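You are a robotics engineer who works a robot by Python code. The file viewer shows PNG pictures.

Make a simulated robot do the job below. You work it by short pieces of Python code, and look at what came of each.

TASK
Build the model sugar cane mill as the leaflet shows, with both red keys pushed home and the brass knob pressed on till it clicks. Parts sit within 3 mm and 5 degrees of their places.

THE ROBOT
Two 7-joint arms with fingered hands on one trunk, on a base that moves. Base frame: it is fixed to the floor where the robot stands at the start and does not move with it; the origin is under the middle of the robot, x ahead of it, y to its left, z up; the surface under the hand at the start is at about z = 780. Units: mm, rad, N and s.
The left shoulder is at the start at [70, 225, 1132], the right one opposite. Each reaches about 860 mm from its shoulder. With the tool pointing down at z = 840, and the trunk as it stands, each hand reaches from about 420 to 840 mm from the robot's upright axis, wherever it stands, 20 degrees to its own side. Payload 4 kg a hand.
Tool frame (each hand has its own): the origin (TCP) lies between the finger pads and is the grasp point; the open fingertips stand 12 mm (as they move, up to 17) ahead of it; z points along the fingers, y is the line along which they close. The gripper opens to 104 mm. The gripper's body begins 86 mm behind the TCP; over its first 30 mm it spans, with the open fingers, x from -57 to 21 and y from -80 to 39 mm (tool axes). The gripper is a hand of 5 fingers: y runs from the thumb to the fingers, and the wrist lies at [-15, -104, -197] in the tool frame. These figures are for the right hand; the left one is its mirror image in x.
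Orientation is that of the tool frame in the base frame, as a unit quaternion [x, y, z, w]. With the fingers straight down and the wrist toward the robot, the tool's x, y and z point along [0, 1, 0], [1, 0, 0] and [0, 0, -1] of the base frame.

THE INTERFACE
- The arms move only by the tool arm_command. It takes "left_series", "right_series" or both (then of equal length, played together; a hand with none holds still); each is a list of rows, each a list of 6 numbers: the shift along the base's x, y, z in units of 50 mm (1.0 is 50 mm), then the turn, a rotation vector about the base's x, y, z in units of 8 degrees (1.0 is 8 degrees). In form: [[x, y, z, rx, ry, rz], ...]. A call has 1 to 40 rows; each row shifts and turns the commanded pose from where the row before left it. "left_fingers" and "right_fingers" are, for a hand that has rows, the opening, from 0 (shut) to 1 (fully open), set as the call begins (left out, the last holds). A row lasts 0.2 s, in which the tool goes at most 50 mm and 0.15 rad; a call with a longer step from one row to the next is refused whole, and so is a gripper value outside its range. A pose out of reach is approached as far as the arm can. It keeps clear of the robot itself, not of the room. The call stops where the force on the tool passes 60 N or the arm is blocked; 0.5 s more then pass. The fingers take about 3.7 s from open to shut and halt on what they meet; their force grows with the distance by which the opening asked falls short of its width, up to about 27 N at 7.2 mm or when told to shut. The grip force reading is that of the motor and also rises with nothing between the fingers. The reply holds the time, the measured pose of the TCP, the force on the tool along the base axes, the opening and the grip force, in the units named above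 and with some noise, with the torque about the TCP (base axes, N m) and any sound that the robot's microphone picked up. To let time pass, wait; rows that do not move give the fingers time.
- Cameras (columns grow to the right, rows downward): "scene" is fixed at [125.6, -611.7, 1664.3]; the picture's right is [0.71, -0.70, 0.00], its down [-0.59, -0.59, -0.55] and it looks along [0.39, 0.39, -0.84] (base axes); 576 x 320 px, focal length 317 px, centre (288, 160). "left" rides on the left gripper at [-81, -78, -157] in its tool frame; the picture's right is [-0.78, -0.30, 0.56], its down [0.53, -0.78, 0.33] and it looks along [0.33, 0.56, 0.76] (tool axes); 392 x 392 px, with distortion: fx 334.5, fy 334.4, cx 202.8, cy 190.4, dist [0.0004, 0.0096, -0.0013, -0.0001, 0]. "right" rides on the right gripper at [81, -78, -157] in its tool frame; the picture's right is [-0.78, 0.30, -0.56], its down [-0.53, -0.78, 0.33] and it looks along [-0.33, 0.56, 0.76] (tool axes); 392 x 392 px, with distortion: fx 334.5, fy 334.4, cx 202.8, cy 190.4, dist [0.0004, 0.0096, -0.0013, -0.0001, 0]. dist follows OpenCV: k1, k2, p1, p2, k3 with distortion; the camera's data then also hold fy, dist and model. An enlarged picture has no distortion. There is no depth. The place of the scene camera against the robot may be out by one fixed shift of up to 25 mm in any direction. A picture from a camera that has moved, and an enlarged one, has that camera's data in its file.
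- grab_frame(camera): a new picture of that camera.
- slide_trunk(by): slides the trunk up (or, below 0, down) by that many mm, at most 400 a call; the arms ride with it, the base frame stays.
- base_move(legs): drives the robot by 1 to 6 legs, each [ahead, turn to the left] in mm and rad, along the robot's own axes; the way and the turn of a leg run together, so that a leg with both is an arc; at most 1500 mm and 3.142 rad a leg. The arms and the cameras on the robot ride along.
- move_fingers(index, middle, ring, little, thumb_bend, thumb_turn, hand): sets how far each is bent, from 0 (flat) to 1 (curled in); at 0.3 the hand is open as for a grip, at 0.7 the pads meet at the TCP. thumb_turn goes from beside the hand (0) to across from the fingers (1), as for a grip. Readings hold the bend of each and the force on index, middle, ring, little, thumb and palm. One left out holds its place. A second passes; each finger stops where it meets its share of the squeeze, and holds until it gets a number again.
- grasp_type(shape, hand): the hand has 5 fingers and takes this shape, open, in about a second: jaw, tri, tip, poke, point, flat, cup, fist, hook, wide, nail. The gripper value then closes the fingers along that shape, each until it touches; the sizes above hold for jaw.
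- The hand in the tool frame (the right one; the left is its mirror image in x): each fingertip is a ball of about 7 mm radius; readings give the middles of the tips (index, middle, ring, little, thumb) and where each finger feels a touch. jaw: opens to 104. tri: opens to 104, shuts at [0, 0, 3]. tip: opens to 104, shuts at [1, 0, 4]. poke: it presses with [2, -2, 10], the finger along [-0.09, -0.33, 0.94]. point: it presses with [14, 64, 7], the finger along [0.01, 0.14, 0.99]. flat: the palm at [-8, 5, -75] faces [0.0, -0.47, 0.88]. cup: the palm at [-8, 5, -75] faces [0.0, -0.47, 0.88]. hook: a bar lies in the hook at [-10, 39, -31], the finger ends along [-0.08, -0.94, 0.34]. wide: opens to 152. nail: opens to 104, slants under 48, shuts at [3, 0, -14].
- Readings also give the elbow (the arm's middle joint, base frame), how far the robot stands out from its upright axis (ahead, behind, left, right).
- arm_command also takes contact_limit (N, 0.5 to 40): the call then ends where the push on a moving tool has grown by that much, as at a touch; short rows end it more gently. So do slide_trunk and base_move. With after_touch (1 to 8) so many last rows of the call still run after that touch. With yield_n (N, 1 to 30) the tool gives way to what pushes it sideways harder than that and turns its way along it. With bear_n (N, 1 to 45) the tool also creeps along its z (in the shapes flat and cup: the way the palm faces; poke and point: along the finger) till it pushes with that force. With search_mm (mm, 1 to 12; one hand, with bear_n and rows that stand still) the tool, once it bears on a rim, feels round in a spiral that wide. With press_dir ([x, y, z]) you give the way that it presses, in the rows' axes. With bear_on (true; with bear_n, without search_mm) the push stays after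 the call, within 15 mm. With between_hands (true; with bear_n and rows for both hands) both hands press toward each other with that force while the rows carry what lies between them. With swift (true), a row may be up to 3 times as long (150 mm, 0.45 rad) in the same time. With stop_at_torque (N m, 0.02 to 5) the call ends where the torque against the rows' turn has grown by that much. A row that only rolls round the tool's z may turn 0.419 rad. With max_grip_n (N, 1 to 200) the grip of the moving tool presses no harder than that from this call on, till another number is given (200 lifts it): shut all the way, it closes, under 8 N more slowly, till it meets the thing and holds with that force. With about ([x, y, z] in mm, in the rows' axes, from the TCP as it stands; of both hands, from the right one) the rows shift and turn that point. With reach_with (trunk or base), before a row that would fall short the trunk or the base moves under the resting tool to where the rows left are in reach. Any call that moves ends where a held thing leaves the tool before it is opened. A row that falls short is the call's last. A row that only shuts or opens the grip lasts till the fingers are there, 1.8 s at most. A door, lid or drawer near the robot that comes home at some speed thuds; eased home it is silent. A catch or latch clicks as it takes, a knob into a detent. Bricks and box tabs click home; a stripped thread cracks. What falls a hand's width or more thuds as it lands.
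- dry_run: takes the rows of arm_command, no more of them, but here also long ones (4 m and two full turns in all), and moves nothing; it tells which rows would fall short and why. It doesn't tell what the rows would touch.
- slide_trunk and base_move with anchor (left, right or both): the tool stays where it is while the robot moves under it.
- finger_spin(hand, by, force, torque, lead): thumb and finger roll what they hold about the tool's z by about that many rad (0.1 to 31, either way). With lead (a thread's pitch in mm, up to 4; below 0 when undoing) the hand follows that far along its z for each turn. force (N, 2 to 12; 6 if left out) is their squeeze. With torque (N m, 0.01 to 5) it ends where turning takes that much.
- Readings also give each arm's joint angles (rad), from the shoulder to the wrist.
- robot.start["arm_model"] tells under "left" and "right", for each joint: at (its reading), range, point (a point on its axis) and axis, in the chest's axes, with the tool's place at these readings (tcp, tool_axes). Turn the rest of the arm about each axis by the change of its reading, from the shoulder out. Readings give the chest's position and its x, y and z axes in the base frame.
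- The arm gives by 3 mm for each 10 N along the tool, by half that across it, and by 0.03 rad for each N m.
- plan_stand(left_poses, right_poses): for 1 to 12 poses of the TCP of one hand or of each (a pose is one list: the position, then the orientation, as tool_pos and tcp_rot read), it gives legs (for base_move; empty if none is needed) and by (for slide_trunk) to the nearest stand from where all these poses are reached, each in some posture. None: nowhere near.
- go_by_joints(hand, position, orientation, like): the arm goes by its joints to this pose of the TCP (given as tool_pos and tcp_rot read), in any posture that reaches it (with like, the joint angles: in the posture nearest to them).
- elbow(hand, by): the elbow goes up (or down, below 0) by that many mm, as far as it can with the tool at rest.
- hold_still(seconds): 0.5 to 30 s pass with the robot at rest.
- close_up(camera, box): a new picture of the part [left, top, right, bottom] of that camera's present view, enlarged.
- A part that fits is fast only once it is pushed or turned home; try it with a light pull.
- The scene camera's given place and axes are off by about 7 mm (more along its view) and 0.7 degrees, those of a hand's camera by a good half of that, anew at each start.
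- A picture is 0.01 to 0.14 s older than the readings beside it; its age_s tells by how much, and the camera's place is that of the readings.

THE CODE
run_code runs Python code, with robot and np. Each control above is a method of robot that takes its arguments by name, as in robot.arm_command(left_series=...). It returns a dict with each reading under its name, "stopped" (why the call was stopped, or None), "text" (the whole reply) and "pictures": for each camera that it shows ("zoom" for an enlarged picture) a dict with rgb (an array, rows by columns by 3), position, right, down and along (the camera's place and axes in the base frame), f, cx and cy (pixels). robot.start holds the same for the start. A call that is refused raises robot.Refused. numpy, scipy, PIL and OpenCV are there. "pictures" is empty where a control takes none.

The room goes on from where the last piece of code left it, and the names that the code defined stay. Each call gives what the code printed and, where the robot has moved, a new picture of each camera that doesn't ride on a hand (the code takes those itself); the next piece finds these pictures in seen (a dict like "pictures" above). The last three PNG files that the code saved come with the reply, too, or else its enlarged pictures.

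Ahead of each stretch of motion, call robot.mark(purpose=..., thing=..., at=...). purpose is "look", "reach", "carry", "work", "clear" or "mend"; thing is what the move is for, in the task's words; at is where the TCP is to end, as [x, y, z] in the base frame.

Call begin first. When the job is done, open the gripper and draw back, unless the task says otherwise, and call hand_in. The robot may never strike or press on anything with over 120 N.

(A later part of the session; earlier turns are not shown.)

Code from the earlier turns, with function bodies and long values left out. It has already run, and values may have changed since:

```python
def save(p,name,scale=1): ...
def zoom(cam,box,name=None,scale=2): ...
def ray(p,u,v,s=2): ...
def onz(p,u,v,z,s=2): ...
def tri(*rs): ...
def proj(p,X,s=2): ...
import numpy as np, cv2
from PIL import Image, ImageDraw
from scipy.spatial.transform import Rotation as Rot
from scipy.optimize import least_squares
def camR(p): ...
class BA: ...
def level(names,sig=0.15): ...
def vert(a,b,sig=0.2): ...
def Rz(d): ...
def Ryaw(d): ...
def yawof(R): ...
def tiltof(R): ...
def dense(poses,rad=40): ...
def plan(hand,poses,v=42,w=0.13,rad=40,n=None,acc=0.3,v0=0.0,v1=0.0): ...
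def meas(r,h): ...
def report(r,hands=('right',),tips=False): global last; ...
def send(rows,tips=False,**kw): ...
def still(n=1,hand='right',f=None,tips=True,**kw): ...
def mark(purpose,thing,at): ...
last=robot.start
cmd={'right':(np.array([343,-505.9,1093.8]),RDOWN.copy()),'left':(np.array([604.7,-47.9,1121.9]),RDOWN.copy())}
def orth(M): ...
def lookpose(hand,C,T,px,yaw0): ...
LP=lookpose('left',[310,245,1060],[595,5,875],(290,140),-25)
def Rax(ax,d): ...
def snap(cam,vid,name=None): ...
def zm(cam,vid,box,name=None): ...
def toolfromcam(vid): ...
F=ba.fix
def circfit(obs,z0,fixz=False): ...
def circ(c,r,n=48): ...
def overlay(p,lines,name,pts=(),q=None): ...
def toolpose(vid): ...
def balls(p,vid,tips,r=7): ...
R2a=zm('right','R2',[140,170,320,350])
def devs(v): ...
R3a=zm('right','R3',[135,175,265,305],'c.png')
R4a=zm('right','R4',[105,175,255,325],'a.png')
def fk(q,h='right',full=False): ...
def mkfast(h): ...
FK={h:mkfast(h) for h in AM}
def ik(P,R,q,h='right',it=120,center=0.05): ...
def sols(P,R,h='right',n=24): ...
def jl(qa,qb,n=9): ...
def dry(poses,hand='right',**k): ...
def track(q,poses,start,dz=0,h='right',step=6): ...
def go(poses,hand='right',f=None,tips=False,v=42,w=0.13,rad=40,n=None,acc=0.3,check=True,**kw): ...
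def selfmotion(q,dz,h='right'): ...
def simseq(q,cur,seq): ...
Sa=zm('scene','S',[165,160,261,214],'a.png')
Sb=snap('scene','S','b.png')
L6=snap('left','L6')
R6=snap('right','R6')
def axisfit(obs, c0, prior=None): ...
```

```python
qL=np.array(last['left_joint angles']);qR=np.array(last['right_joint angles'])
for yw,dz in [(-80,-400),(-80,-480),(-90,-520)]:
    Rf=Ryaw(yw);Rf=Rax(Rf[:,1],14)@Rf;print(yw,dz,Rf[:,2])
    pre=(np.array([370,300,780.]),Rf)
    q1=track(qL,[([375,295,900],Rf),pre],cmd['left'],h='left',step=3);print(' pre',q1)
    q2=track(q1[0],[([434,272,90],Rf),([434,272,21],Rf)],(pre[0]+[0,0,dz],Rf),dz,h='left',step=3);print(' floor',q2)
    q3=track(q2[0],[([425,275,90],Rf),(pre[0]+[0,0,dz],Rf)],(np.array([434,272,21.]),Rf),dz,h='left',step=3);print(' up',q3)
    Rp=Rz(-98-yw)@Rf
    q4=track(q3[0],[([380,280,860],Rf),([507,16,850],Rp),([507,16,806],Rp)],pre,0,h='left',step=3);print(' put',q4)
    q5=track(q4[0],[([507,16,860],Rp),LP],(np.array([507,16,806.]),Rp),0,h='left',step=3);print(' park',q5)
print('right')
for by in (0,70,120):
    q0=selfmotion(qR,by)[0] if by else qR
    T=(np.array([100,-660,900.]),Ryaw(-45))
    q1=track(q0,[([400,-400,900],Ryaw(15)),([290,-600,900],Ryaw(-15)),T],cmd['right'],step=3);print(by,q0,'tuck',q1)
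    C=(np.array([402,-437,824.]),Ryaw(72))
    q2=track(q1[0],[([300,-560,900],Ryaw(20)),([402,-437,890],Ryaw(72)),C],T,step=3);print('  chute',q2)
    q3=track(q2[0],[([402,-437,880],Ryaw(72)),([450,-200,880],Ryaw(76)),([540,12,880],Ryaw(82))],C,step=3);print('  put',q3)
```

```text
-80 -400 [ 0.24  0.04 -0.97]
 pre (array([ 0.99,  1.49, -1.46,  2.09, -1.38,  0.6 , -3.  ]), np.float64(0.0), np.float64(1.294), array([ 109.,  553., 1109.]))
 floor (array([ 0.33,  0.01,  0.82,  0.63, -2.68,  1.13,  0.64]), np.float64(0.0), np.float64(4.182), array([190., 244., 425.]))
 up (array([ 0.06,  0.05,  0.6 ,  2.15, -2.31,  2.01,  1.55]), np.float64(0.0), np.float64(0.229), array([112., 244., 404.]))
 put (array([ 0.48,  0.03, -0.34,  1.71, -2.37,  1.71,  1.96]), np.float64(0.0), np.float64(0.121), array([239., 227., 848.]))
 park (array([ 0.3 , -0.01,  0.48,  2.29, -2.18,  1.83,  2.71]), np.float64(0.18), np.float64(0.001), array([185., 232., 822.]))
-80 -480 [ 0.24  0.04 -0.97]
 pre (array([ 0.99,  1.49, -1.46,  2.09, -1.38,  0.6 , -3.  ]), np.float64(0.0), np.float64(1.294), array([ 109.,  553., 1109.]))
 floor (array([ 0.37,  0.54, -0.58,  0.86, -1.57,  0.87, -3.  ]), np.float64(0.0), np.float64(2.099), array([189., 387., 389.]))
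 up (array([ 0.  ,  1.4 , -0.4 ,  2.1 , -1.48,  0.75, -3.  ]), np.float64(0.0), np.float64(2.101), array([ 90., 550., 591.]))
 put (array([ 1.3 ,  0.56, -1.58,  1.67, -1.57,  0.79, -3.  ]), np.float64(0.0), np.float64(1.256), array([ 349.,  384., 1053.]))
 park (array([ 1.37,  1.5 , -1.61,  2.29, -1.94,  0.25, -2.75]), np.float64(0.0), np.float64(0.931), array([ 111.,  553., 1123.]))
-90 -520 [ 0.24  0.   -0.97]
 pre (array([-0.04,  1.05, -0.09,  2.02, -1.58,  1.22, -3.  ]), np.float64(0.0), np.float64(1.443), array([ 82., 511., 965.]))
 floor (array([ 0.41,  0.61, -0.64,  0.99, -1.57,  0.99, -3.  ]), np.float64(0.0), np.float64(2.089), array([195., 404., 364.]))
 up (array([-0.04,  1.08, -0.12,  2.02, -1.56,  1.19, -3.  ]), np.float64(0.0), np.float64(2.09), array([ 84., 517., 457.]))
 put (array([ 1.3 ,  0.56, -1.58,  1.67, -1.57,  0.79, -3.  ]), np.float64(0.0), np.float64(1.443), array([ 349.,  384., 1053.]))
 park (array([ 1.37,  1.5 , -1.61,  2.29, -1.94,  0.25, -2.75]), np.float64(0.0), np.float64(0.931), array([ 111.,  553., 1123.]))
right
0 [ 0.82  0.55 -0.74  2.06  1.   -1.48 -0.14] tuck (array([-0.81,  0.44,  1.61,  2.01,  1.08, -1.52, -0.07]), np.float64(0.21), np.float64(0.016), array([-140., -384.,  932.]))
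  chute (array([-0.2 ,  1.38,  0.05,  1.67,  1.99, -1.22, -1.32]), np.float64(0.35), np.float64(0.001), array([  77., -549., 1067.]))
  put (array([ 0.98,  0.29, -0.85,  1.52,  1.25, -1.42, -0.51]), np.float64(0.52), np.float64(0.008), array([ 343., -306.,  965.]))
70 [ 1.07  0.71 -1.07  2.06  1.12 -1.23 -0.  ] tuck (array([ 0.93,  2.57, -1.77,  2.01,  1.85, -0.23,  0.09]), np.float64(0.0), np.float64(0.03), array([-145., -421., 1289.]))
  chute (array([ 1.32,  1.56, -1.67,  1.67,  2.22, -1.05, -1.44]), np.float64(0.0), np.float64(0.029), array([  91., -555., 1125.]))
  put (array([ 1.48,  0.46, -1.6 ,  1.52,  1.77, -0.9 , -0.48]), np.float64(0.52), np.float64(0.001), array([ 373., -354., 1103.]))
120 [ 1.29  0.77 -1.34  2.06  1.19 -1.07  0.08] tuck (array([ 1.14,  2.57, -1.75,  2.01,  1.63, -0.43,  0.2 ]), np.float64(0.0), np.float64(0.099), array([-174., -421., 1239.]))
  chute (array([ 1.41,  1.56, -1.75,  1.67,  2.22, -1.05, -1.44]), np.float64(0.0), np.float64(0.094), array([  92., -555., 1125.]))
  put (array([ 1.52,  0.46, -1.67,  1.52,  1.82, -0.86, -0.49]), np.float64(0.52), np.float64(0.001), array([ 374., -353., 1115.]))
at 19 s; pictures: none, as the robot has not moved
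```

```python
for yw,dz in [(60,-400),(45,-400),(60,-450)]:
    Rf=Ryaw(yw);print(yw,dz)
    pre=(np.array([365,300,760.]),Ryaw(15))
    q1=track(qL,[([375,295,900],Ryaw(0)),pre],cmd['left'],h='left',step=3);print(' pre',q1)
    mid=([400,285,150],Ryaw(yw))
    q2=track(q1[0],[mid],(pre[0]+[0,0,dz],pre[1]),dz,h='left',step=3);print(' mid',q2)
    q2=track(q2[0],[([434,272,70],Rf),([434,272,21],Rf)],(np.array(mid[0],float),Rf),dz,h='left',step=3);print(' floor',q2)
    q3=track(q2[0],[([425,275,90],Rf),(pre[0]+[0,0,dz],pre[1])],(np.array([434,272,21.]),Rf),dz,h='left',step=3);print(' up',q3)
    Rp=Ryaw(-20)
    q4=track(q3[0],[([375,290,860],Ryaw(5)),([507,16,850],Rp),([507,16,806],Rp)],pre,0,h='left',step=3);print(' put',q4)
    q5=track(q4[0],[([507,16,860],Rp),LP],(np.array([507,16,806.]),Rp),0,h='left',step=3);print(' park',q5)
print('right')
for by in (0,50,60):
  for T in [(np.array([130,-680,880.]),Ryaw(-5)),(np.array([140,-620,860.]),Ryaw(-25))]:
    q0=selfmotion(qR,by)[0] if by else qR
    q1=track(q0,[([400,-400,900],Ryaw(25)),([290,-600,900],Ryaw(5)),T],cmd['right'],step=3);print(by,q0,'tuck',q1)
    C=(np.array([402,-437,824.]),Ryaw(72))
    q2=track(q1[0],[([300,-560,900],Ryaw(30)),([402,-437,890],Ryaw(72)),C],T,step=3);print('  chute',q2)
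    q3=track(q2[0],[([402,-437,880],Ryaw(72)),([450,-200,880],Ryaw(76)),([540,12,880],Ryaw(82))],C,step=3);print('  put',q3)
```

```text
60 -400
 pre (array([ 1.08,  1.37, -1.84,  2.42, -2.86,  1.2 , -1.41]), np.float64(0.0), np.float64(0.087), array([ 143.,  544., 1087.]))
 mid (array([ 0.82,  0.71, -1.89,  1.63, -2.8 ,  1.41, -0.6 ]), np.float64(0.0), np.float64(0.156), array([259., 426., 549.]))
 floor (array([ 0.65,  0.35, -1.88,  0.89, -2.79,  1.05, -0.65]), np.float64(0.06), np.float64(0.0), array([258., 320., 477.]))
 up (array([ 1.47,  1.32, -2.26,  2.42, -2.86,  1.18, -1.3 ]), np.float64(0.0), np.float64(0.145), array([165., 541., 709.]))
 put (array([ 1.55,  0.45, -1.97,  1.92, -2.43,  1.03, -1.67]), np.float64(0.0), np.float64(0.097), array([ 375.,  351., 1119.]))
 park (array([ 1.97,  1.48, -2.24,  2.29, -2.  ,  0.2 , -2.66]), np.float64(0.2), np.float64(0.008), array([ 115.,  553., 1138.]))
45 -400
 pre (array([ 1.08,  1.37, -1.84,  2.42, -2.86,  1.2 , -1.41]), np.float64(0.0), np.float64(0.087), array([ 143.,  544., 1087.]))
 mid (array([ 0.94,  0.73, -2.1 ,  1.68, -2.86,  1.28, -0.65]), np.float64(0.0), np.float64(0.201), array([272., 432., 571.]))
 floor (array([ 0.75,  0.37, -2.14,  0.97, -2.84,  0.93, -0.6 ]), np.float64(0.0), np.float64(0.043), array([275., 330., 494.]))
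 up (array([ 1.73,  1.23, -2.57,  2.42, -2.86,  1.16, -1.17]), np.float64(0.0), np.float64(0.149), array([192., 533., 735.]))
 put (array([ 1.71,  0.37, -2.16,  1.92, -2.41,  0.91, -1.5 ]), np.float64(0.0), np.float64(0.113), array([ 382.,  328., 1166.]))
 park (array([ 2.46,  1.44, -2.57,  2.31, -2.17,  0.14, -2.46]), np.float64(0.0), np.float64(0.316), array([ 120.,  550., 1166.]))
60 -450
 pre (array([ 1.08,  1.37, -1.84,  2.42, -2.86,  1.2 , -1.41]), np.float64(0.0), np.float64(0.087), array([ 143.,  544., 1087.]))
 mid (array([ 0.86,  0.8 , -1.82,  1.81, -2.78,  1.52, -0.66]), np.float64(0.0), np.float64(0.125), array([252., 448., 518.]))
 floor (array([ 0.71,  0.49, -1.83,  1.19, -2.81,  1.21, -0.67]), np.float64(0.05), np.float64(0.0), array([262., 364., 452.]))
 up (array([ 1.33,  1.34, -2.12,  2.42, -2.86,  1.19, -1.35]), np.float64(0.0), np.float64(0.128), array([156., 543., 650.]))
 put (array([ 1.47,  0.48, -1.87,  1.92, -2.45,  1.08, -1.74]), np.float64(0.0), np.float64(0.093), array([ 370.,  359., 1095.]))
 park (array([ 1.76,  1.5 , -2.02,  2.29, -1.97,  0.22, -2.7 ]), np.float64(0.2), np.float64(0.008), array([ 114.,  553., 1132.]))
right
0 [ 0.82  0.55 -0.74  2.06  1.   -1.48 -0.14] tuck (array([-0.79,  0.63,  1.55,  1.64,  1.43, -1.6 , -0.81]), np.float64(0.25), np.float64(0.017), array([-111., -436.,  953.]))
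  chute (array([-0.2 ,  1.35,  0.06,  1.67,  1.97, -1.24, -1.31]), np.float64(0.36), np.float64(0.001), array([  76., -547., 1060.]))
  put (array([ 0.98,  0.29, -0.84,  1.52,  1.24, -1.43, -0.51]), np.float64(0.52), np.float64(0.004), array([ 343., -304.,  963.]))
0 [ 0.82  0.55 -0.74  2.06  1.   -1.48 -0.14] tuck (array([-0.78,  0.4 ,  1.47,  2.02,  1.2 , -1.46, -0.35]), np.float64(0.25), np.float64(0.017), array([-136., -373.,  920.]))
  chute (array([-0.2 ,  1.37,  0.05,  1.67,  1.99, -1.23, -1.32]), np.float64(0.38), np.float64(0.001), array([  77., -549., 1066.]))
  put (array([ 0.98,  0.29, -0.85,  1.52,  1.25, -1.42, -0.51]), np.float64(0.52), np.float64(0.005), array([ 343., -306.,  965.]))
50 [ 1.    0.68 -0.98  2.06  1.1  -1.3  -0.03] tuck (array([ 1.28,  2.41, -1.77,  1.64,  2.4 , -0.77, -1.12]), np.float64(0.16), np.float64(0.003), array([-154., -460., 1195.]))
  chute (array([ 1.12,  1.56, -1.46,  1.67,  2.22, -1.05, -1.44]), np.float64(0.16), np.float64(0.0), array([  91., -555., 1124.]))
  put (array([ 1.37,  0.46, -1.45,  1.52,  1.66, -1.  , -0.46]), np.float64(0.52), np.float64(0.0), array([ 369., -353., 1073.]))
50 [ 1.    0.68 -0.98  2.06  1.1  -1.3  -0.03] tuck (array([ 0.98,  2.48, -1.83,  2.02,  2.28, -0.21, -0.62]), np.float64(0.09), np.float64(0.003), array([-140., -443., 1265.]))
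  chute (array([ 1.14,  1.56, -1.47,  1.67,  2.22, -1.05, -1.44]), np.float64(0.09), np.float64(0.001), array([  91., -555., 1124.]))
  put (array([ 1.37,  0.46, -1.46,  1.52,  1.66, -1.  , -0.46]), np.float64(0.52), np.float64(0.001), array([ 369., -353., 1075.]))
60 [ 1.04  0.7  -1.03  2.06  1.11 -1.26 -0.01] tuck (array([ 1.3 ,  2.41, -1.77,  1.64,  2.38, -0.78, -1.1 ]), np.float64(0.15), np.float64(0.003), array([-156., -459., 1190.]))
  chute (array([ 1.15,  1.56, -1.49,  1.67,  2.22, -1.05, -1.44]), np.float64(0.15), np.float64(0.0), array([  91., -555., 1124.]))
  put (array([ 1.38,  0.46, -1.47,  1.52,  1.67, -0.99, -0.46]), np.float64(0.52), np.float64(0.001), array([ 370., -353., 1078.]))
60 [ 1.04  0.7  -1.03  2.06  1.11 -1.26 -0.01] tuck (array([ 1.  ,  2.48, -1.83,  2.02,  2.24, -0.22, -0.59]), np.float64(0.08), np.float64(0.003), array([-142., -443., 1263.]))
  chute (array([ 1.17,  1.56, -1.51,  1.67,  2.22, -1.05, -1.44]), np.float64(0.08), np.float64(0.001), array([  91., -555., 1124.]))
  put (array([ 1.39,  0.46, -1.48,  1.52,  1.68, -0.98, -0.46]), np.float64(0.52), np.float64(0.001), array([ 370., -353., 1080.]))
at 19 s; pictures: none, as the robot has not moved
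```

```python
T=(np.array([105,-680,885.]),Ryaw(-5))
mark('mend','bowl',T[0])
r=robot.elbow(hand='right',by=55);report(r,tips=True)
ps=[([380,-380,905],Ryaw(28)),([280,-600,900],Ryaw(5)),T]
print(track(r['right_joint angles'],ps,cmd['right'],step=3))
r=go(ps,tips=True,f=40)
R7=snap('right','R7','a.png')
```

```text
t 19.8 stopped None []
  right pos [485.3 -67.6 907.1] dev [-0.2  0.   0.3] yaw 66.4 tilt [ 9.1  -3.89] F [-1.1, -0.5, -0.1] T [-0.02, 0.02, 0.02] w 0.1 g 2.7 ff [0.0, 0.1, 0.0, 0.1, 0.1, 0.0]
   tips [[8.0, 2.8, 4.7], [-8.4, 2.7, 4.1], [-25.1, -5.5, -61.7], [-37.0, -7.5, -65.0], [-0.5, -5.7, 2.9]] bend [0.7, 0.71, 0.99, 1.0, 0.7, 1.0] q [1.025, 0.691, -1.012, 2.063, 1.101, -1.274, -0.019] elbow [303.2, -422.3, 1003.3] chest [0.7, -0.6, 1131.7]
(array([ 1.32,  2.46, -1.77,  1.63,  2.38, -0.83, -1.15]), np.float64(0.1), np.float64(0.003), array([-168., -447., 1189.]))
t 24.6 stopped None ["right joints allow a turn about the tool's z of: [1.92, -2.443]"]
  right pos [ 105.6 -680.2  885.6] dev [ 0.6 -0.2  0.6] yaw -4.8 tilt [ 0.07 -0.25] F [-0.1, 0.1, -0.2] T [0.01, 0.0, 0.0] w 39.3 g 0.1 ff [0.0, 0.0, 0.0, 0.1, 0.1, 0.0]
    right joints allow a turn about the tool's z of [1.92, -2.443]
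   tips [[9.2, 26.5, 4.8], [-7.4, 27.0, 4.2], [-24.9, -6.9, -56.0], [-35.9, -7.6, -60.8], [0.0, -27.7, 3.3]] bend [0.54, 0.55, 0.95, 0.96, 0.54, 1.0] q [1.33, 2.47, -1.768, 1.63, 2.37, -0.838, -1.143] elbow [-171.5, -445.3, 1188.5] chest [0.6, -0.8, 1131.8]
at 25 s; pictures: scene, a.png
```

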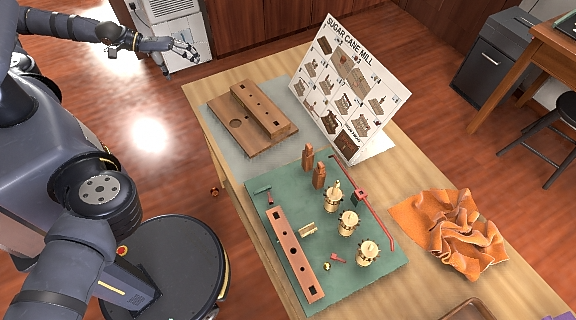

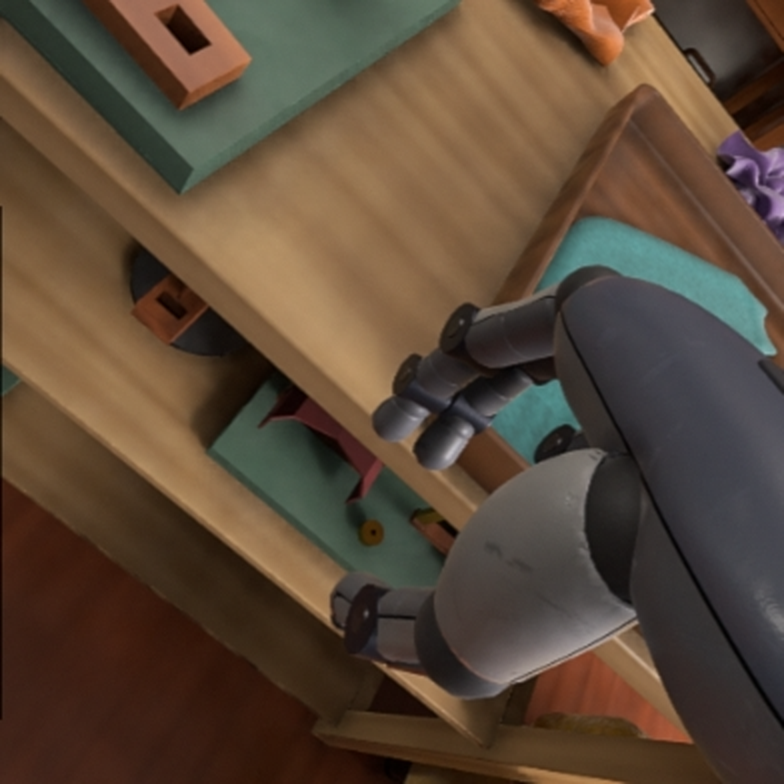

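```python
Sd=zm('scene','S',[130,100,330,230],'a.png')
Se=zm('scene','S',[170,200,386,320],'b.png')
R7a=zm('right','R7',[0,0,140,140],'c.png')
SB2=zm('scene','S',[190,75,334,165])
q=F(R7)
for n,(u,v),zs in [('top edge',(0,75),[779]),('top edge',(470,500),[779]),('shelf',(0,340),[600,500,400]),('shelf',(490,742),[600,500,400]),('foot',(315,730),[0]),('low',(0,478),[50,100]),('low',(325,722),[50,100])]:
    for z in zs:
        X=onz(q,u,v,z);print(n,X,'u rel. edge %.0f'%((X[:2]-[479,314.6])@[0.966,-0.259]))
```

```text
top edge [ 244.35 -502.76  779.  ] u rel. edge -15
top edge [ 171.22 -776.23  779.  ] u rel. edge -15
shelf [ 211.53 -537.16  600.  ] u rel. edge -38
shelf [ 251.56 -525.38  500.  ] u rel. edge -2
shelf [ 291.59 -513.59  400.  ] u rel. edge 33
shelf [  89.31 -964.82  600.  ] u rel. edge -45
shelf [  101.7  -1049.72   500.  ] u rel. edge -11
shelf [  114.1  -1134.63   400.  ] u rel. edge 23
foot [   98.67 -1126.97     0.  ] u rel. edge 6
low [ 261.89 -562.56   50.  ] u rel. edge 17
low [ 250.43 -563.9   100.  ] u rel. edge 7
low [  109.56 -1113.78    50.  ] u rel. edge 13
low [  105.78 -1087.35   100.  ] u rel. edge 3
at 25 s; pictures: a.png, b.png, c.png
```

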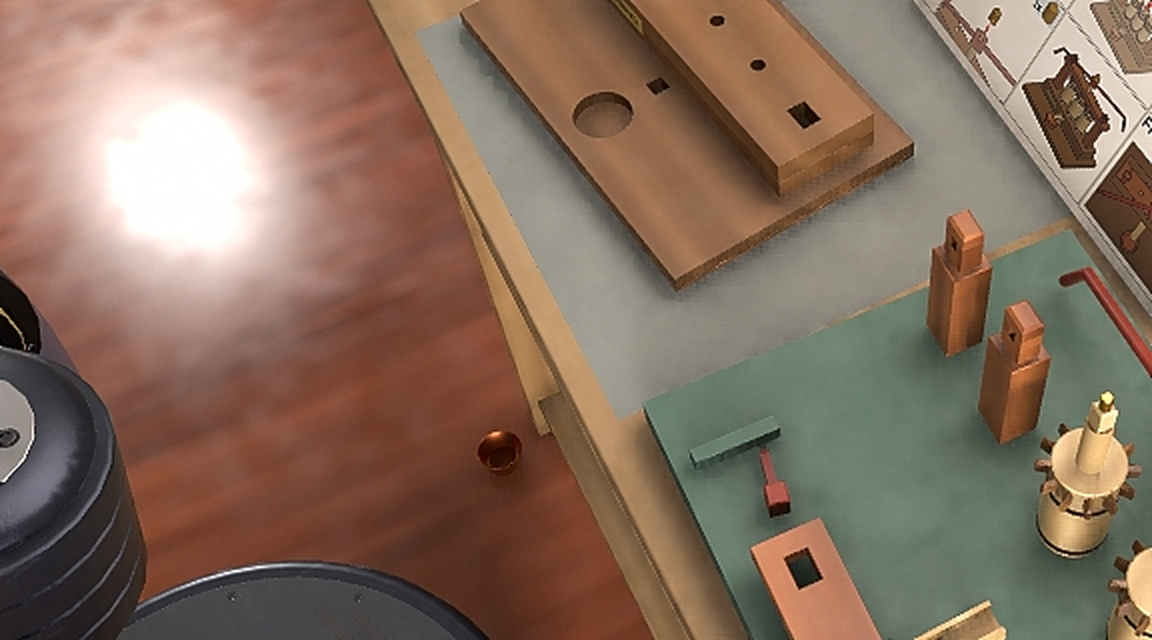

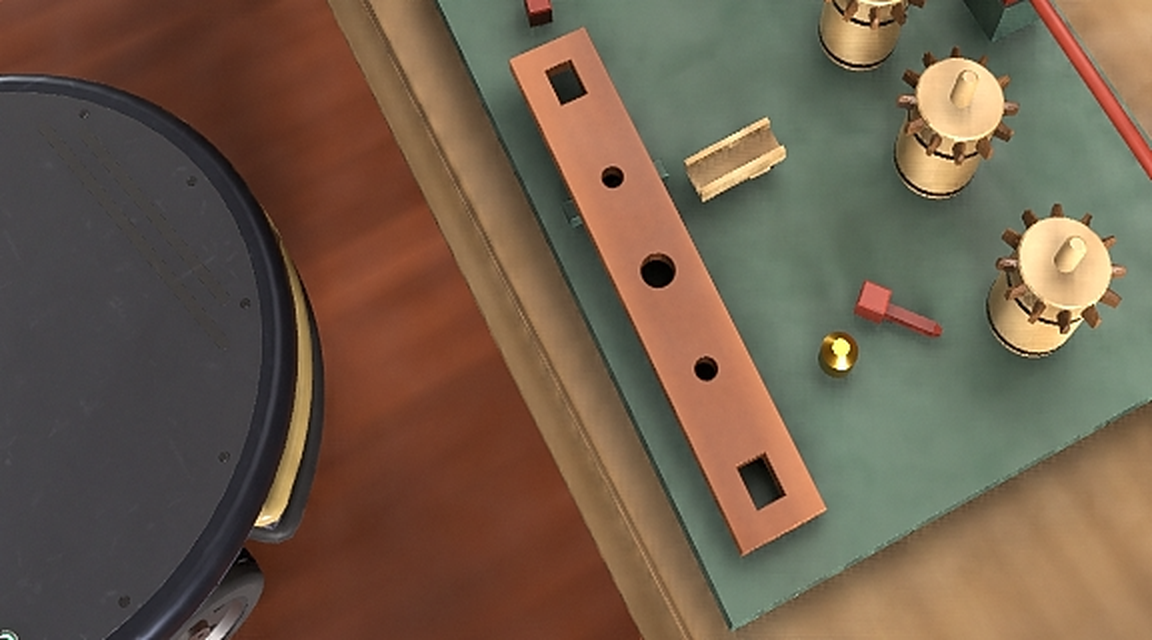

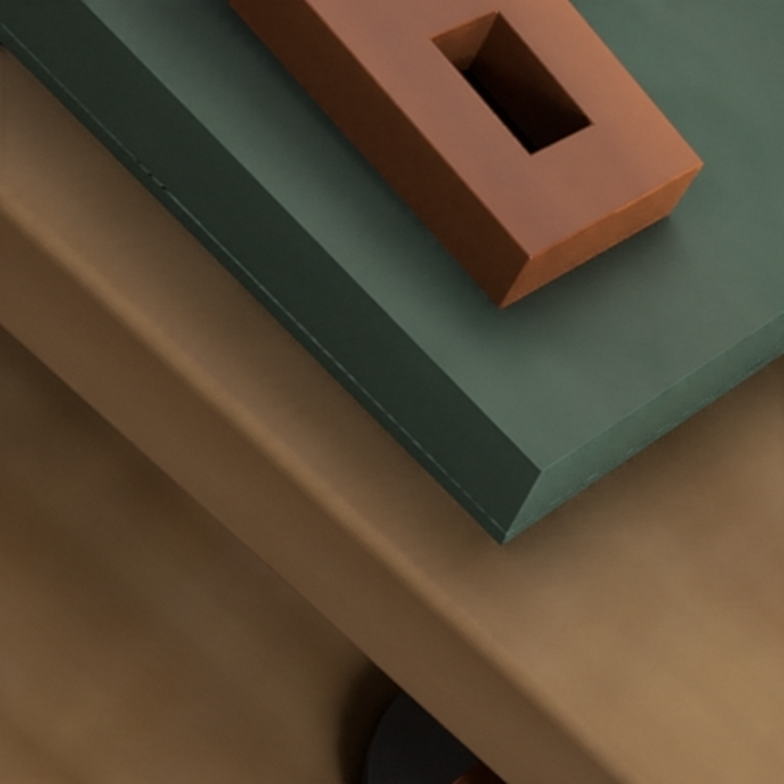

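```python
U=np.array([0.966,-0.259]);V=np.array([0.259,0.966]);B0=np.array([434,271.7])
for n,p,uv,z in [('top',R7a,(0,195),779),('top',R7a,(610,784),779),('top',Sd,(370,0),779),('top',Se,(345,0),779),('top',Se,(690,638),779),('low',Sa,(688,254),100),('low',Sa,(820,533),100),('low',Se,(640,638),100),('low',Sa,(688,254),70),('low',Se,(640,638),70),('low',R7,(0,478),70),('leg',Sd,(443,158),600),('leg',Sd,(443,158),650)]:
    X=onz(F(p),*uv,z);print(n,X,'u %.0f v %.0f'%((X[:2]-B0)@U,(X[:2]-B0)@V))
def jl(qa,qb,n=9,h='right'):
    for t in np.linspace(0,1,n):
        q=qa+(qb-qa)*t;P,R,J,ps=FK[h](q);print('  ',P.round(),'yaw %.0f'%yawof(R),'z',R[:,2],ps[3].round())
Rf=Ryaw(-100);Rf=Rax(Rf[:,1],18)@Rf;print(Rf.T)
pre=(np.array([385,300,900.]),Rf)
qP,e,el=ik(*pre,[0.8,1.2,-0.8,2.0,1.6,-1.0,-0.6],h='left',center=0);print(qP,e);jl(qL,qP,9,'left')
for dz in (-400,-470):
    q2=track(qP,[([415,280,150],Rf),([434,272,60],Rf),([434,272,21],Rf)],(pre[0]+[0,0,dz],Rf),dz,h='left',step=3);print(' floor',q2)
    q3=track(q2[0],[([425,275,90],Rf),(pre[0]+[0,0,dz-40],Rf)],(np.array([434,272,21.]),Rf),dz,h='left',step=3);print(' up',q3)
    q4=track(q3[0],[([507,16,850],Rf),([507,16,806],Rf)],(pre[0]-[0,0,40],Rf),0,h='left',step=3);print(' put',q4)
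    q5=track(q4[0],[([507,16,860],Rf),LP],(np.array([507,16,806.]),Rf),0,h='left',step=3);print(' park',q5)
```

```text
top [ 246.53 -502.07  779.  ] u 19 v -796
top [ 210.42 -616.94  779.  ] u 14 v -916
top [456.3  237.13 779.  ] u 30 v -28
top [ 319.21 -207.38  779.  ] u 13 v -493
top [ 227.1  -573.51  779.  ] u 19 v -870
low [490.95 252.1  100.  ] u 60 v -4
low [444.56  96.01 100.  ] u 56 v -167
low [ 273.79 -507.94  100.  ] u 47 v -795
low [497.95 269.    70.  ] u 62 v 14
low [ 276.59 -505.76   70.  ] u 49 v -792
low [ 257.3 -563.1   70. ] u 46 v -852
leg [462.29 216.26 600.  ] u 42 v -46
leg [446.43 176.4  650.  ] u 37 v -89
[[ 0.94 -0.17  0.31]
 [-0.17 -0.98 -0.  ]
 [ 0.3  -0.05 -0.95]]
[ 0.59  1.59 -0.74  2.13  2.1  -0.99 -1.52] 1.078831485084941e-15
   [461. 206. 949.] yaw -33 z [ 0.28 -0.42 -0.86] [ 109.  553. 1124.]
   [ 462.  182. 1003.] yaw -5 z [ 0.15 -0.8  -0.58] [ 105.  554. 1123.]
   [ 490.  198. 1058.] yaw 14 z [ 0.23 -0.96 -0.14] [ 102.  554. 1123.]
   [ 531.  249. 1084.] yaw 23 z [ 0.49 -0.84  0.24] [  98.  555. 1123.]
   [ 561.  315. 1066.] yaw 20 z [ 0.79 -0.5   0.36] [  95.  555. 1125.]
   [ 562.  367. 1010.] yaw -46 z [ 0.98 -0.1   0.17] [  92.  555. 1126.]
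   [525. 383. 942.] yaw -101 z [ 0.96  0.16 -0.24] [  89.  555. 1129.]
   [460. 356. 896.] yaw -105 z [ 0.71  0.18 -0.69] [  87.  555. 1132.]
   [385. 300. 900.] yaw -100 z [ 0.3  -0.05 -0.95] [  86.  555. 1135.]
 floor (array([ 0.47,  0.37, -0.87,  0.32,  2.01, -0.93, -2.72]), np.float64(0.28), np.float64(0.002), array([224., 331., 459.]))
 up (array([ 0.53,  1.56, -0.8 ,  2.11,  2.05, -0.91, -1.57]), np.float64(0.28), np.float64(0.003), array([ 91., 555., 723.]))
 put (array([ 0.87,  0.53, -1.06,  1.75,  1.25, -1.1 , -0.88]), np.float64(0.39), np.float64(0.002), array([301., 377., 951.]))
 park (array([ 0.25,  1.42, -0.42,  2.29,  1.29, -0.39,  0.25]), np.float64(0.23), np.float64(0.005), array([ 102.,  550., 1079.]))
 floor (array([ 0.36,  0.68, -0.95,  0.99,  1.9 , -0.8 , -2.28]), np.float64(0.38), np.float64(0.001), array([175., 421., 417.]))
 up (array([ 0.53,  1.56, -0.79,  2.11,  2.05, -0.91, -1.57]), np.float64(0.4), np.float64(0.001), array([ 91., 555., 653.]))
 put (array([ 0.87,  0.53, -1.06,  1.75,  1.25, -1.1 , -0.88]), np.float64(0.39), np.float64(0.002), array([301., 377., 950.]))
 park (array([ 0.24,  1.41, -0.41,  2.29,  1.29, -0.39,  0.24]), np.float64(0.23), np.float64(0.005), array([ 102.,  550., 1078.]))
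at 25 s; pictures: none, as the robot has not moved
```

```python
mark('mend','bowl',pre[0])
def gbj(hand,P,R,like):
    r=robot.go_by_joints(hand=hand,position=[float(x) for x in P],orientation=[float(x) for x in Rot.from_matrix(R).as_quat()],like=[float(x) for x in like])
    cmd[hand]=(np.array(P,float),R);report(r,(hand,),tips=True);return r
try:
    r=gbj('left',*pre,qP)
except robot.Refused as ex:print(ex)
```

```text
t 30.3 stopped None []
  left pos [384.9 300.3 899.9] dev [-0.1  0.3 -0.1] yaw -100.2 tilt [17.24 -3.02] F [-0.2, -0.3, 0.2] T [0.0, -0.02, -0.01] w 104.0 g 0.0 ff [0.1, 0.0, 0.1, 0.0, 0.0, 0.1]
   tips [[-6.0, 58.2, 3.2], [10.6, 59.2, 4.6], [28.1, 60.2, 0.2], [42.7, 56.5, -18.5], [-0.4, -58.7, 1.9]] bend [0.3, 0.3, 0.3, 0.3, 0.3, 0.97] q [0.679, 1.588, -0.824, 2.133, 2.096, -0.998, -1.515] elbow [87.1, 553.6, 1132.3] chest [-0.5, 0.4, 1132.4]
at 30 s; pictures: scene
```

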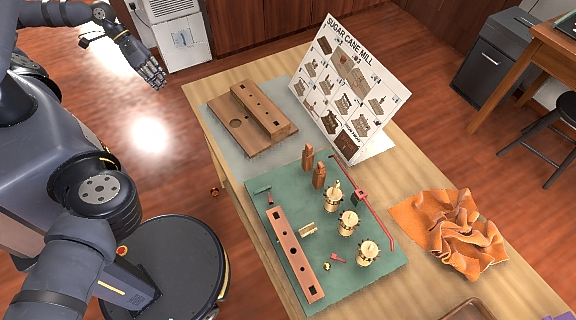

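```python
L8=snap('left','L8');devs('L8');L8a=zm('left','L8',[120,0,300,180],'c.png')
mark('mend','bowl',[434,272,21])
r=robot.grasp_type(shape='tri',hand='left');report(r,('left',),tips=True)
z0=r['chest position'][2]
r=robot.slide_trunk(by=-400)
dz=r['chest position'][2]-z0
for h in cmd:cmd[h]=(cmd[h][0]+[0,0,dz],cmd[h][1])
report(r,('left','right'),tips=True)
L9=snap('left','L9','a.png')
print(proj(F(L9),[434,272,27]))
dry([([415,280,150],Rf),([434,272,60],Rf),([434,272,21],Rf)],'left')
```

```text
L8 cam-cmd [ 0.88  0.44 -0.9 ] [ 2.88  2.97 -4.6 ] meas-cmd [-0.1  0.3 -0.1] [ 2.16  3.48 -3.61]
t 31.2 stopped None []
  left pos [385.1 299.9 899.7] dev [ 0.1 -0.1 -0.3] yaw -100.2 tilt [17.25 -2.91] F [0.4, -0.2, 0.6] T [0.0, -0.02, 0.03] w 102.1 g 0.2 ff [0.0, 0.1, 0.0, 0.0, 0.1, 0.0]
   tips [[-8.9, 58.3, 2.9], [8.4, 58.6, 4.1], [24.3, -7.0, -52.3], [37.3, -8.8, -55.9], [-0.4, -58.7, 1.9]] bend [0.31, 0.3, 0.93, 0.92, 0.3, 0.97] q [0.679, 1.587, -0.824, 2.133, 2.094, -0.997, -1.513] elbow [87.1, 553.6, 1132.3] chest [-0.6, 0.4, 1132.4]
t 36.9 stopped None []
  left pos [385.4 300.1 501.9] dev [0.4 0.1 2.1] yaw -100.2 tilt [17.35 -2.92] F [0.1, 0.3, -0.6] T [0.0, 0.0, -0.02] w 102.1 g 0.0 ff [0.1, 0.0, 0.0, 0.1, 0.0, 0.1]
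   tips [[-8.9, 58.3, 2.9], [8.4, 58.6, 4.1], [25.5, -6.4, -55.1], [36.0, -7.5, -60.8], [1.3, -59.4, 2.7]] bend [0.31, 0.3, 0.95, 0.96, 0.3, 0.97] q [0.48, 1.593, -0.625, 2.135, 2.101, -0.993, -1.515] elbow [85.4, 557.3, 737.9] chest [-0.7, 1.5, 732.2]
  right pos [ 103.5 -680.7  484.4] dev [-1.5 -0.7 -0.4] yaw -5.1 tilt [-0.09 -0.24] F [-0.6, -0.9, -0.5] T [0.01, 0.01, 0.0] w 39.3 g 0.0 ff [0.1, 0.0, 0.1, 0.0, 0.0, 0.0]
   tips [[9.2, 26.5, 4.8], [-7.4, 27.0, 4.2], [-24.9, -6.9, -56.0], [-35.9, -7.6, -60.8], [0.0, -27.7, 3.3]] bend [0.54, 0.55, 0.95, 0.96, 0.54, 1.0] q [1.319, 2.47, -1.768, 1.635, 2.377, -0.826, -1.14] elbow [-167.6, -449.8, 787.9] chest [-0.7, 1.5, 732.2]
[816.56 536.85]
15 every row is in reach
at 37 s; pictures: scene, c.png, a.png
```

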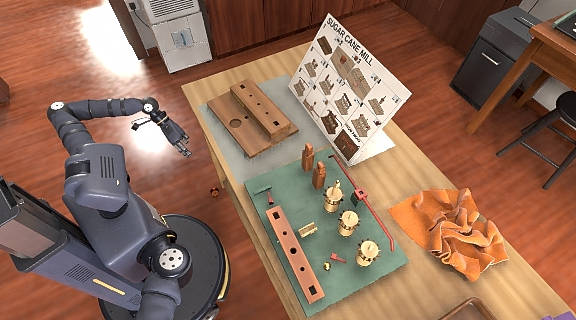

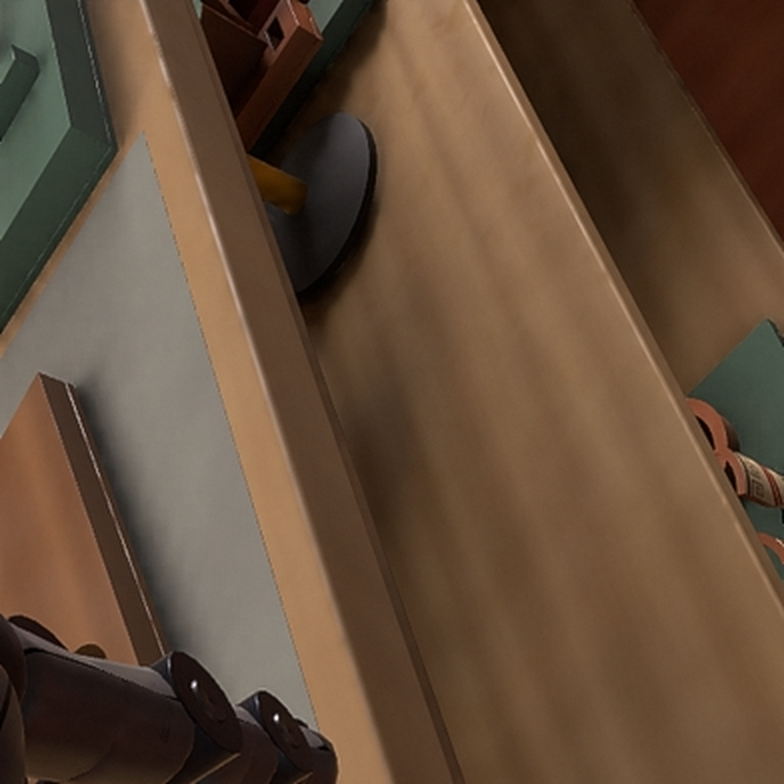

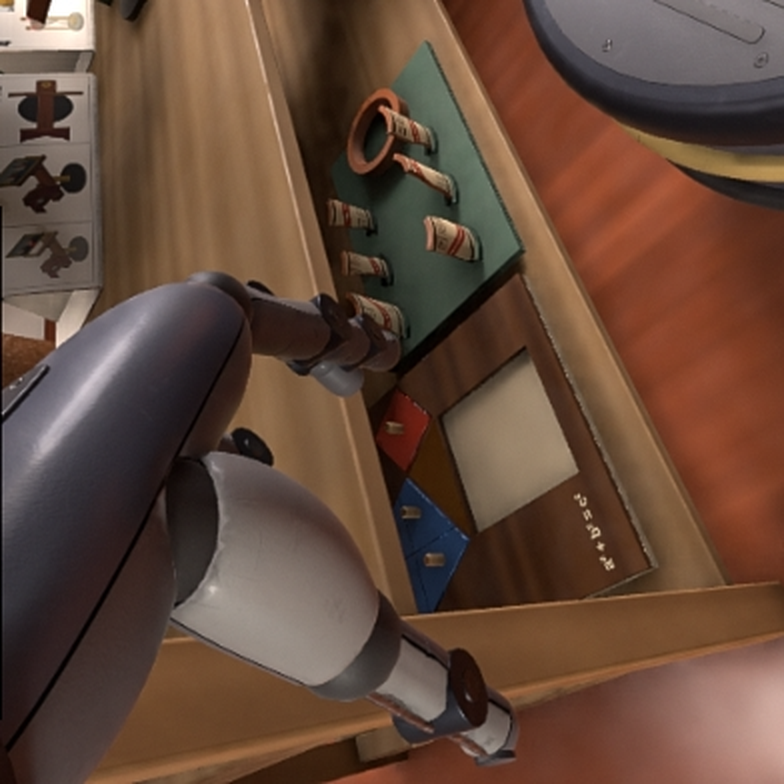

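```python
r=go([([405,285,200],Rf),([418,277,100],Rf)],'left',f=74,tips=True)
L10=snap('left','L10','a.png');devs('L10')
def boxat(cam,vid,X,half,name=None):
    p=snap(cam,vid);u,v=proj(F(p),X,1)
    if cam=='scene':
        hw=half*1.8;u=np.clip(u,hw,576-hw);v=np.clip(v,half,320-half);box=[u-hw,v-half,u+hw,v+half]
    else:
        u=np.clip(u,half,392-half);v=np.clip(v,half,392-half);box=[u-half,v-half,u+half,v+half]
    return zm(cam,vid,np.round(box),name)
L10a=boxat('left','L10',[440,272,20],65,'b.png')
Sf=boxat('scene','S',[425,272,90],32,'c.png')
```

```text
t 40.0 stopped None ["left joints allow a turn about the tool's z of: [3.491, -2.793]"]
  left pos [418.4 277.1 100.4] dev [0.4 0.1 0.4] yaw -100.2 tilt [17.34 -3.03] F [0.2, -0.7, 0.0] T [0.0, 0.01, -0.02] w 76.1 g 0.1 ff [0.0, 0.0, 0.1, 0.1, 0.0, 0.0]
    left joints allow a turn about the tool's z of [3.491, -2.793]
   tips [[-8.8, 44.9, 5.4], [9.4, 44.2, 3.4], [25.5, -6.4, -55.1], [36.1, -8.0, -62.6], [0.1, -44.7, 2.7]] bend [0.41, 0.42, 0.95, 0.96, 0.41, 0.99] q [0.321, 0.749, -0.951, 1.096, 1.895, -0.777, -2.239] elbow [161.1, 437.0, 497.5] chest [-0.7, 1.5, 731.9]
L10 cam-cmd [-0.23 -0.73 -2.41] [ 4.62  3.33 -7.24] meas-cmd [0.4 0.1 0.4] [ 1.99  1.51 -3.59]
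at 40 s; pictures: scene, a.png, b.png, c.png
```

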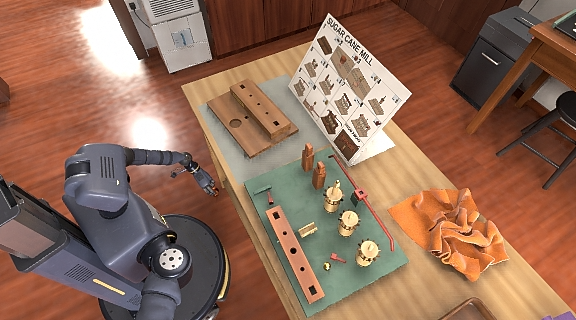

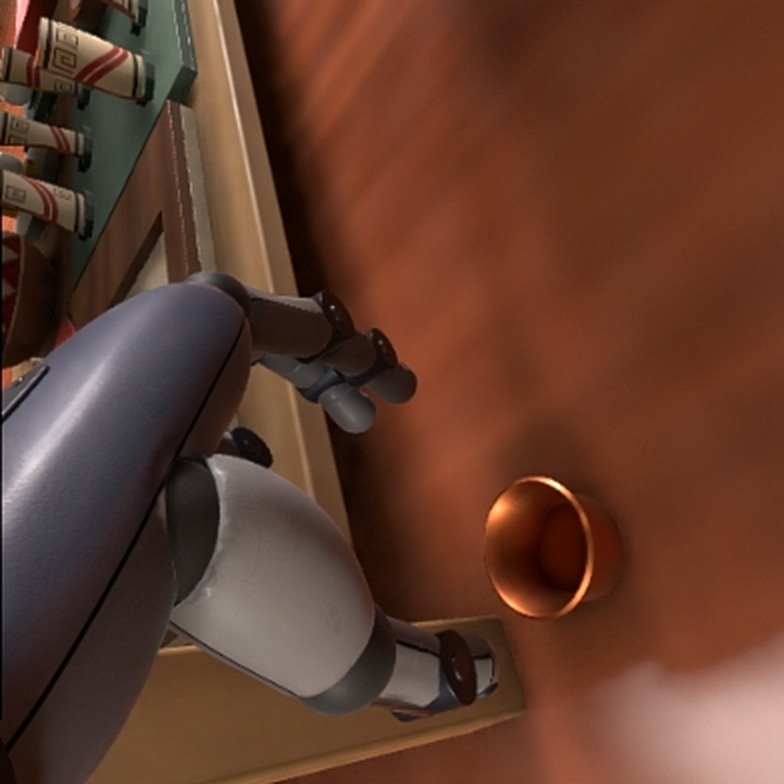

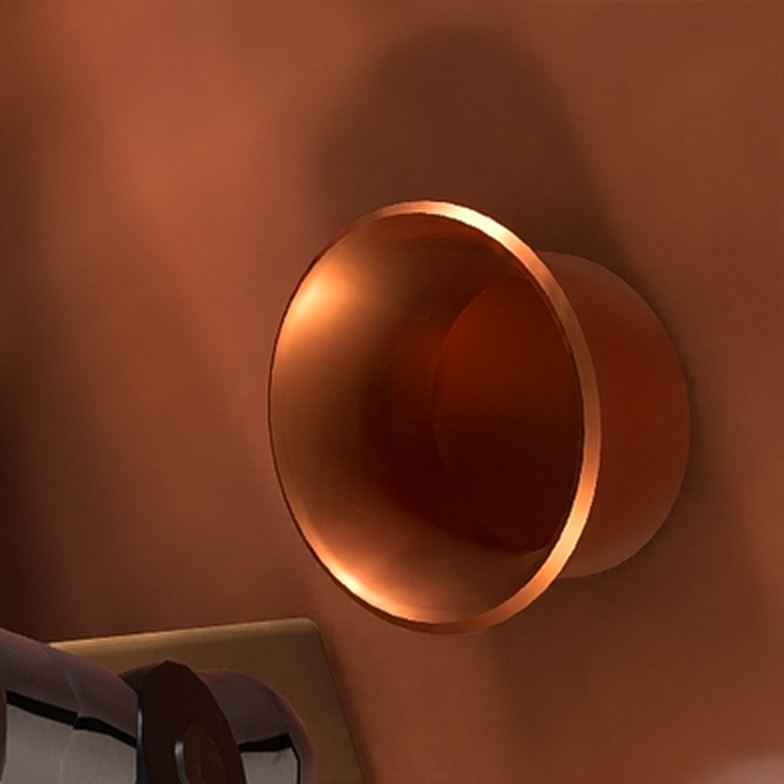

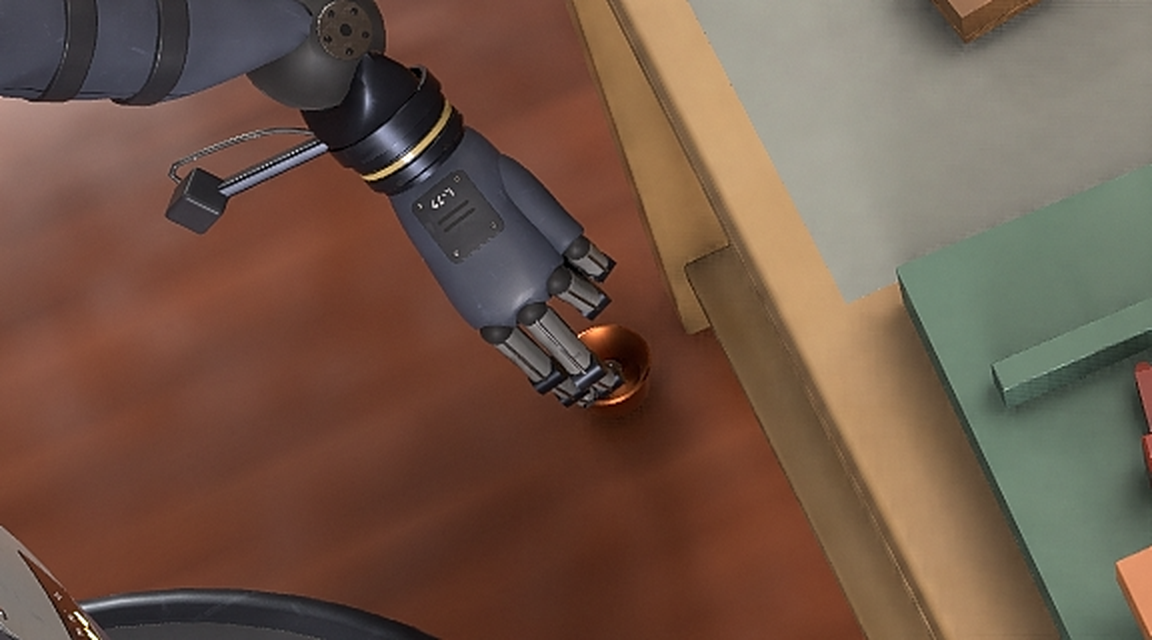

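```python
rim=[(425,199),(601,435),(452,634),(268,405),(540,262),(560,575),(320,560),(315,258)];bot=[(690,415),(650,292),(650,540),(560,252),(585,577)]
c,a=axisfit([(L10a,0,26.0,rim),(L10a,-27,20.3,bot)],[434,272,27])
print(circfit([(L10a,rim)],27,True),circfit([(L10a,bot)],0,True))
for n,p,uv,z in [('leg',L10a,(318,620),0),('leg',L10,(527,712),0),('shelf',L10,(318,500),100),('shelf',L10,(318,500),80),('shelf',L9,(722,584),100),('shelf',L9,(722,584),80)]:
    X=onz(F(p),*uv,z);print(n,X,'u %.0f v %.0f'%((X[:2]-c[:2])@U,(X[:2]-c[:2])@V))
L10b=zm('left','L10',[150,155,220,225]);overlay(L10b,balls(L10b,'L10',last['left_fingertips'][:2]),'a.png')
L10c=zm('left','L10',[190,295,260,365]);overlay(L10c,balls(L10c,'L10',last['left_fingertips'][4:]),'b.png')
```

```text
c [435.87 277.98  23.3 ] +- [0.32 0.26 0.55] tilt deg [ 1.42 -0.48] +- [0.35 0.33] maxres 0.69
(array([433.4 , 279.87,  27.  ,  25.21]), np.float64(0.33)) (array([433.86, 279.21,   0.  ,  20.48]), np.float64(0.72))
leg [484.5  276.25   0.  ] u 47 v 11
leg [496.02 312.02   0.  ] u 49 v 48
shelf [448.28 248.7  100.  ] u 20 v -25
shelf [471.3  227.73  80.  ] u 47 v -39
shelf [490.61 271.95 100.  ] u 54 v 8
shelf [498.86 266.98  80.  ] u 64 v 6
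at 40 s; pictures: a.png, b.png
```

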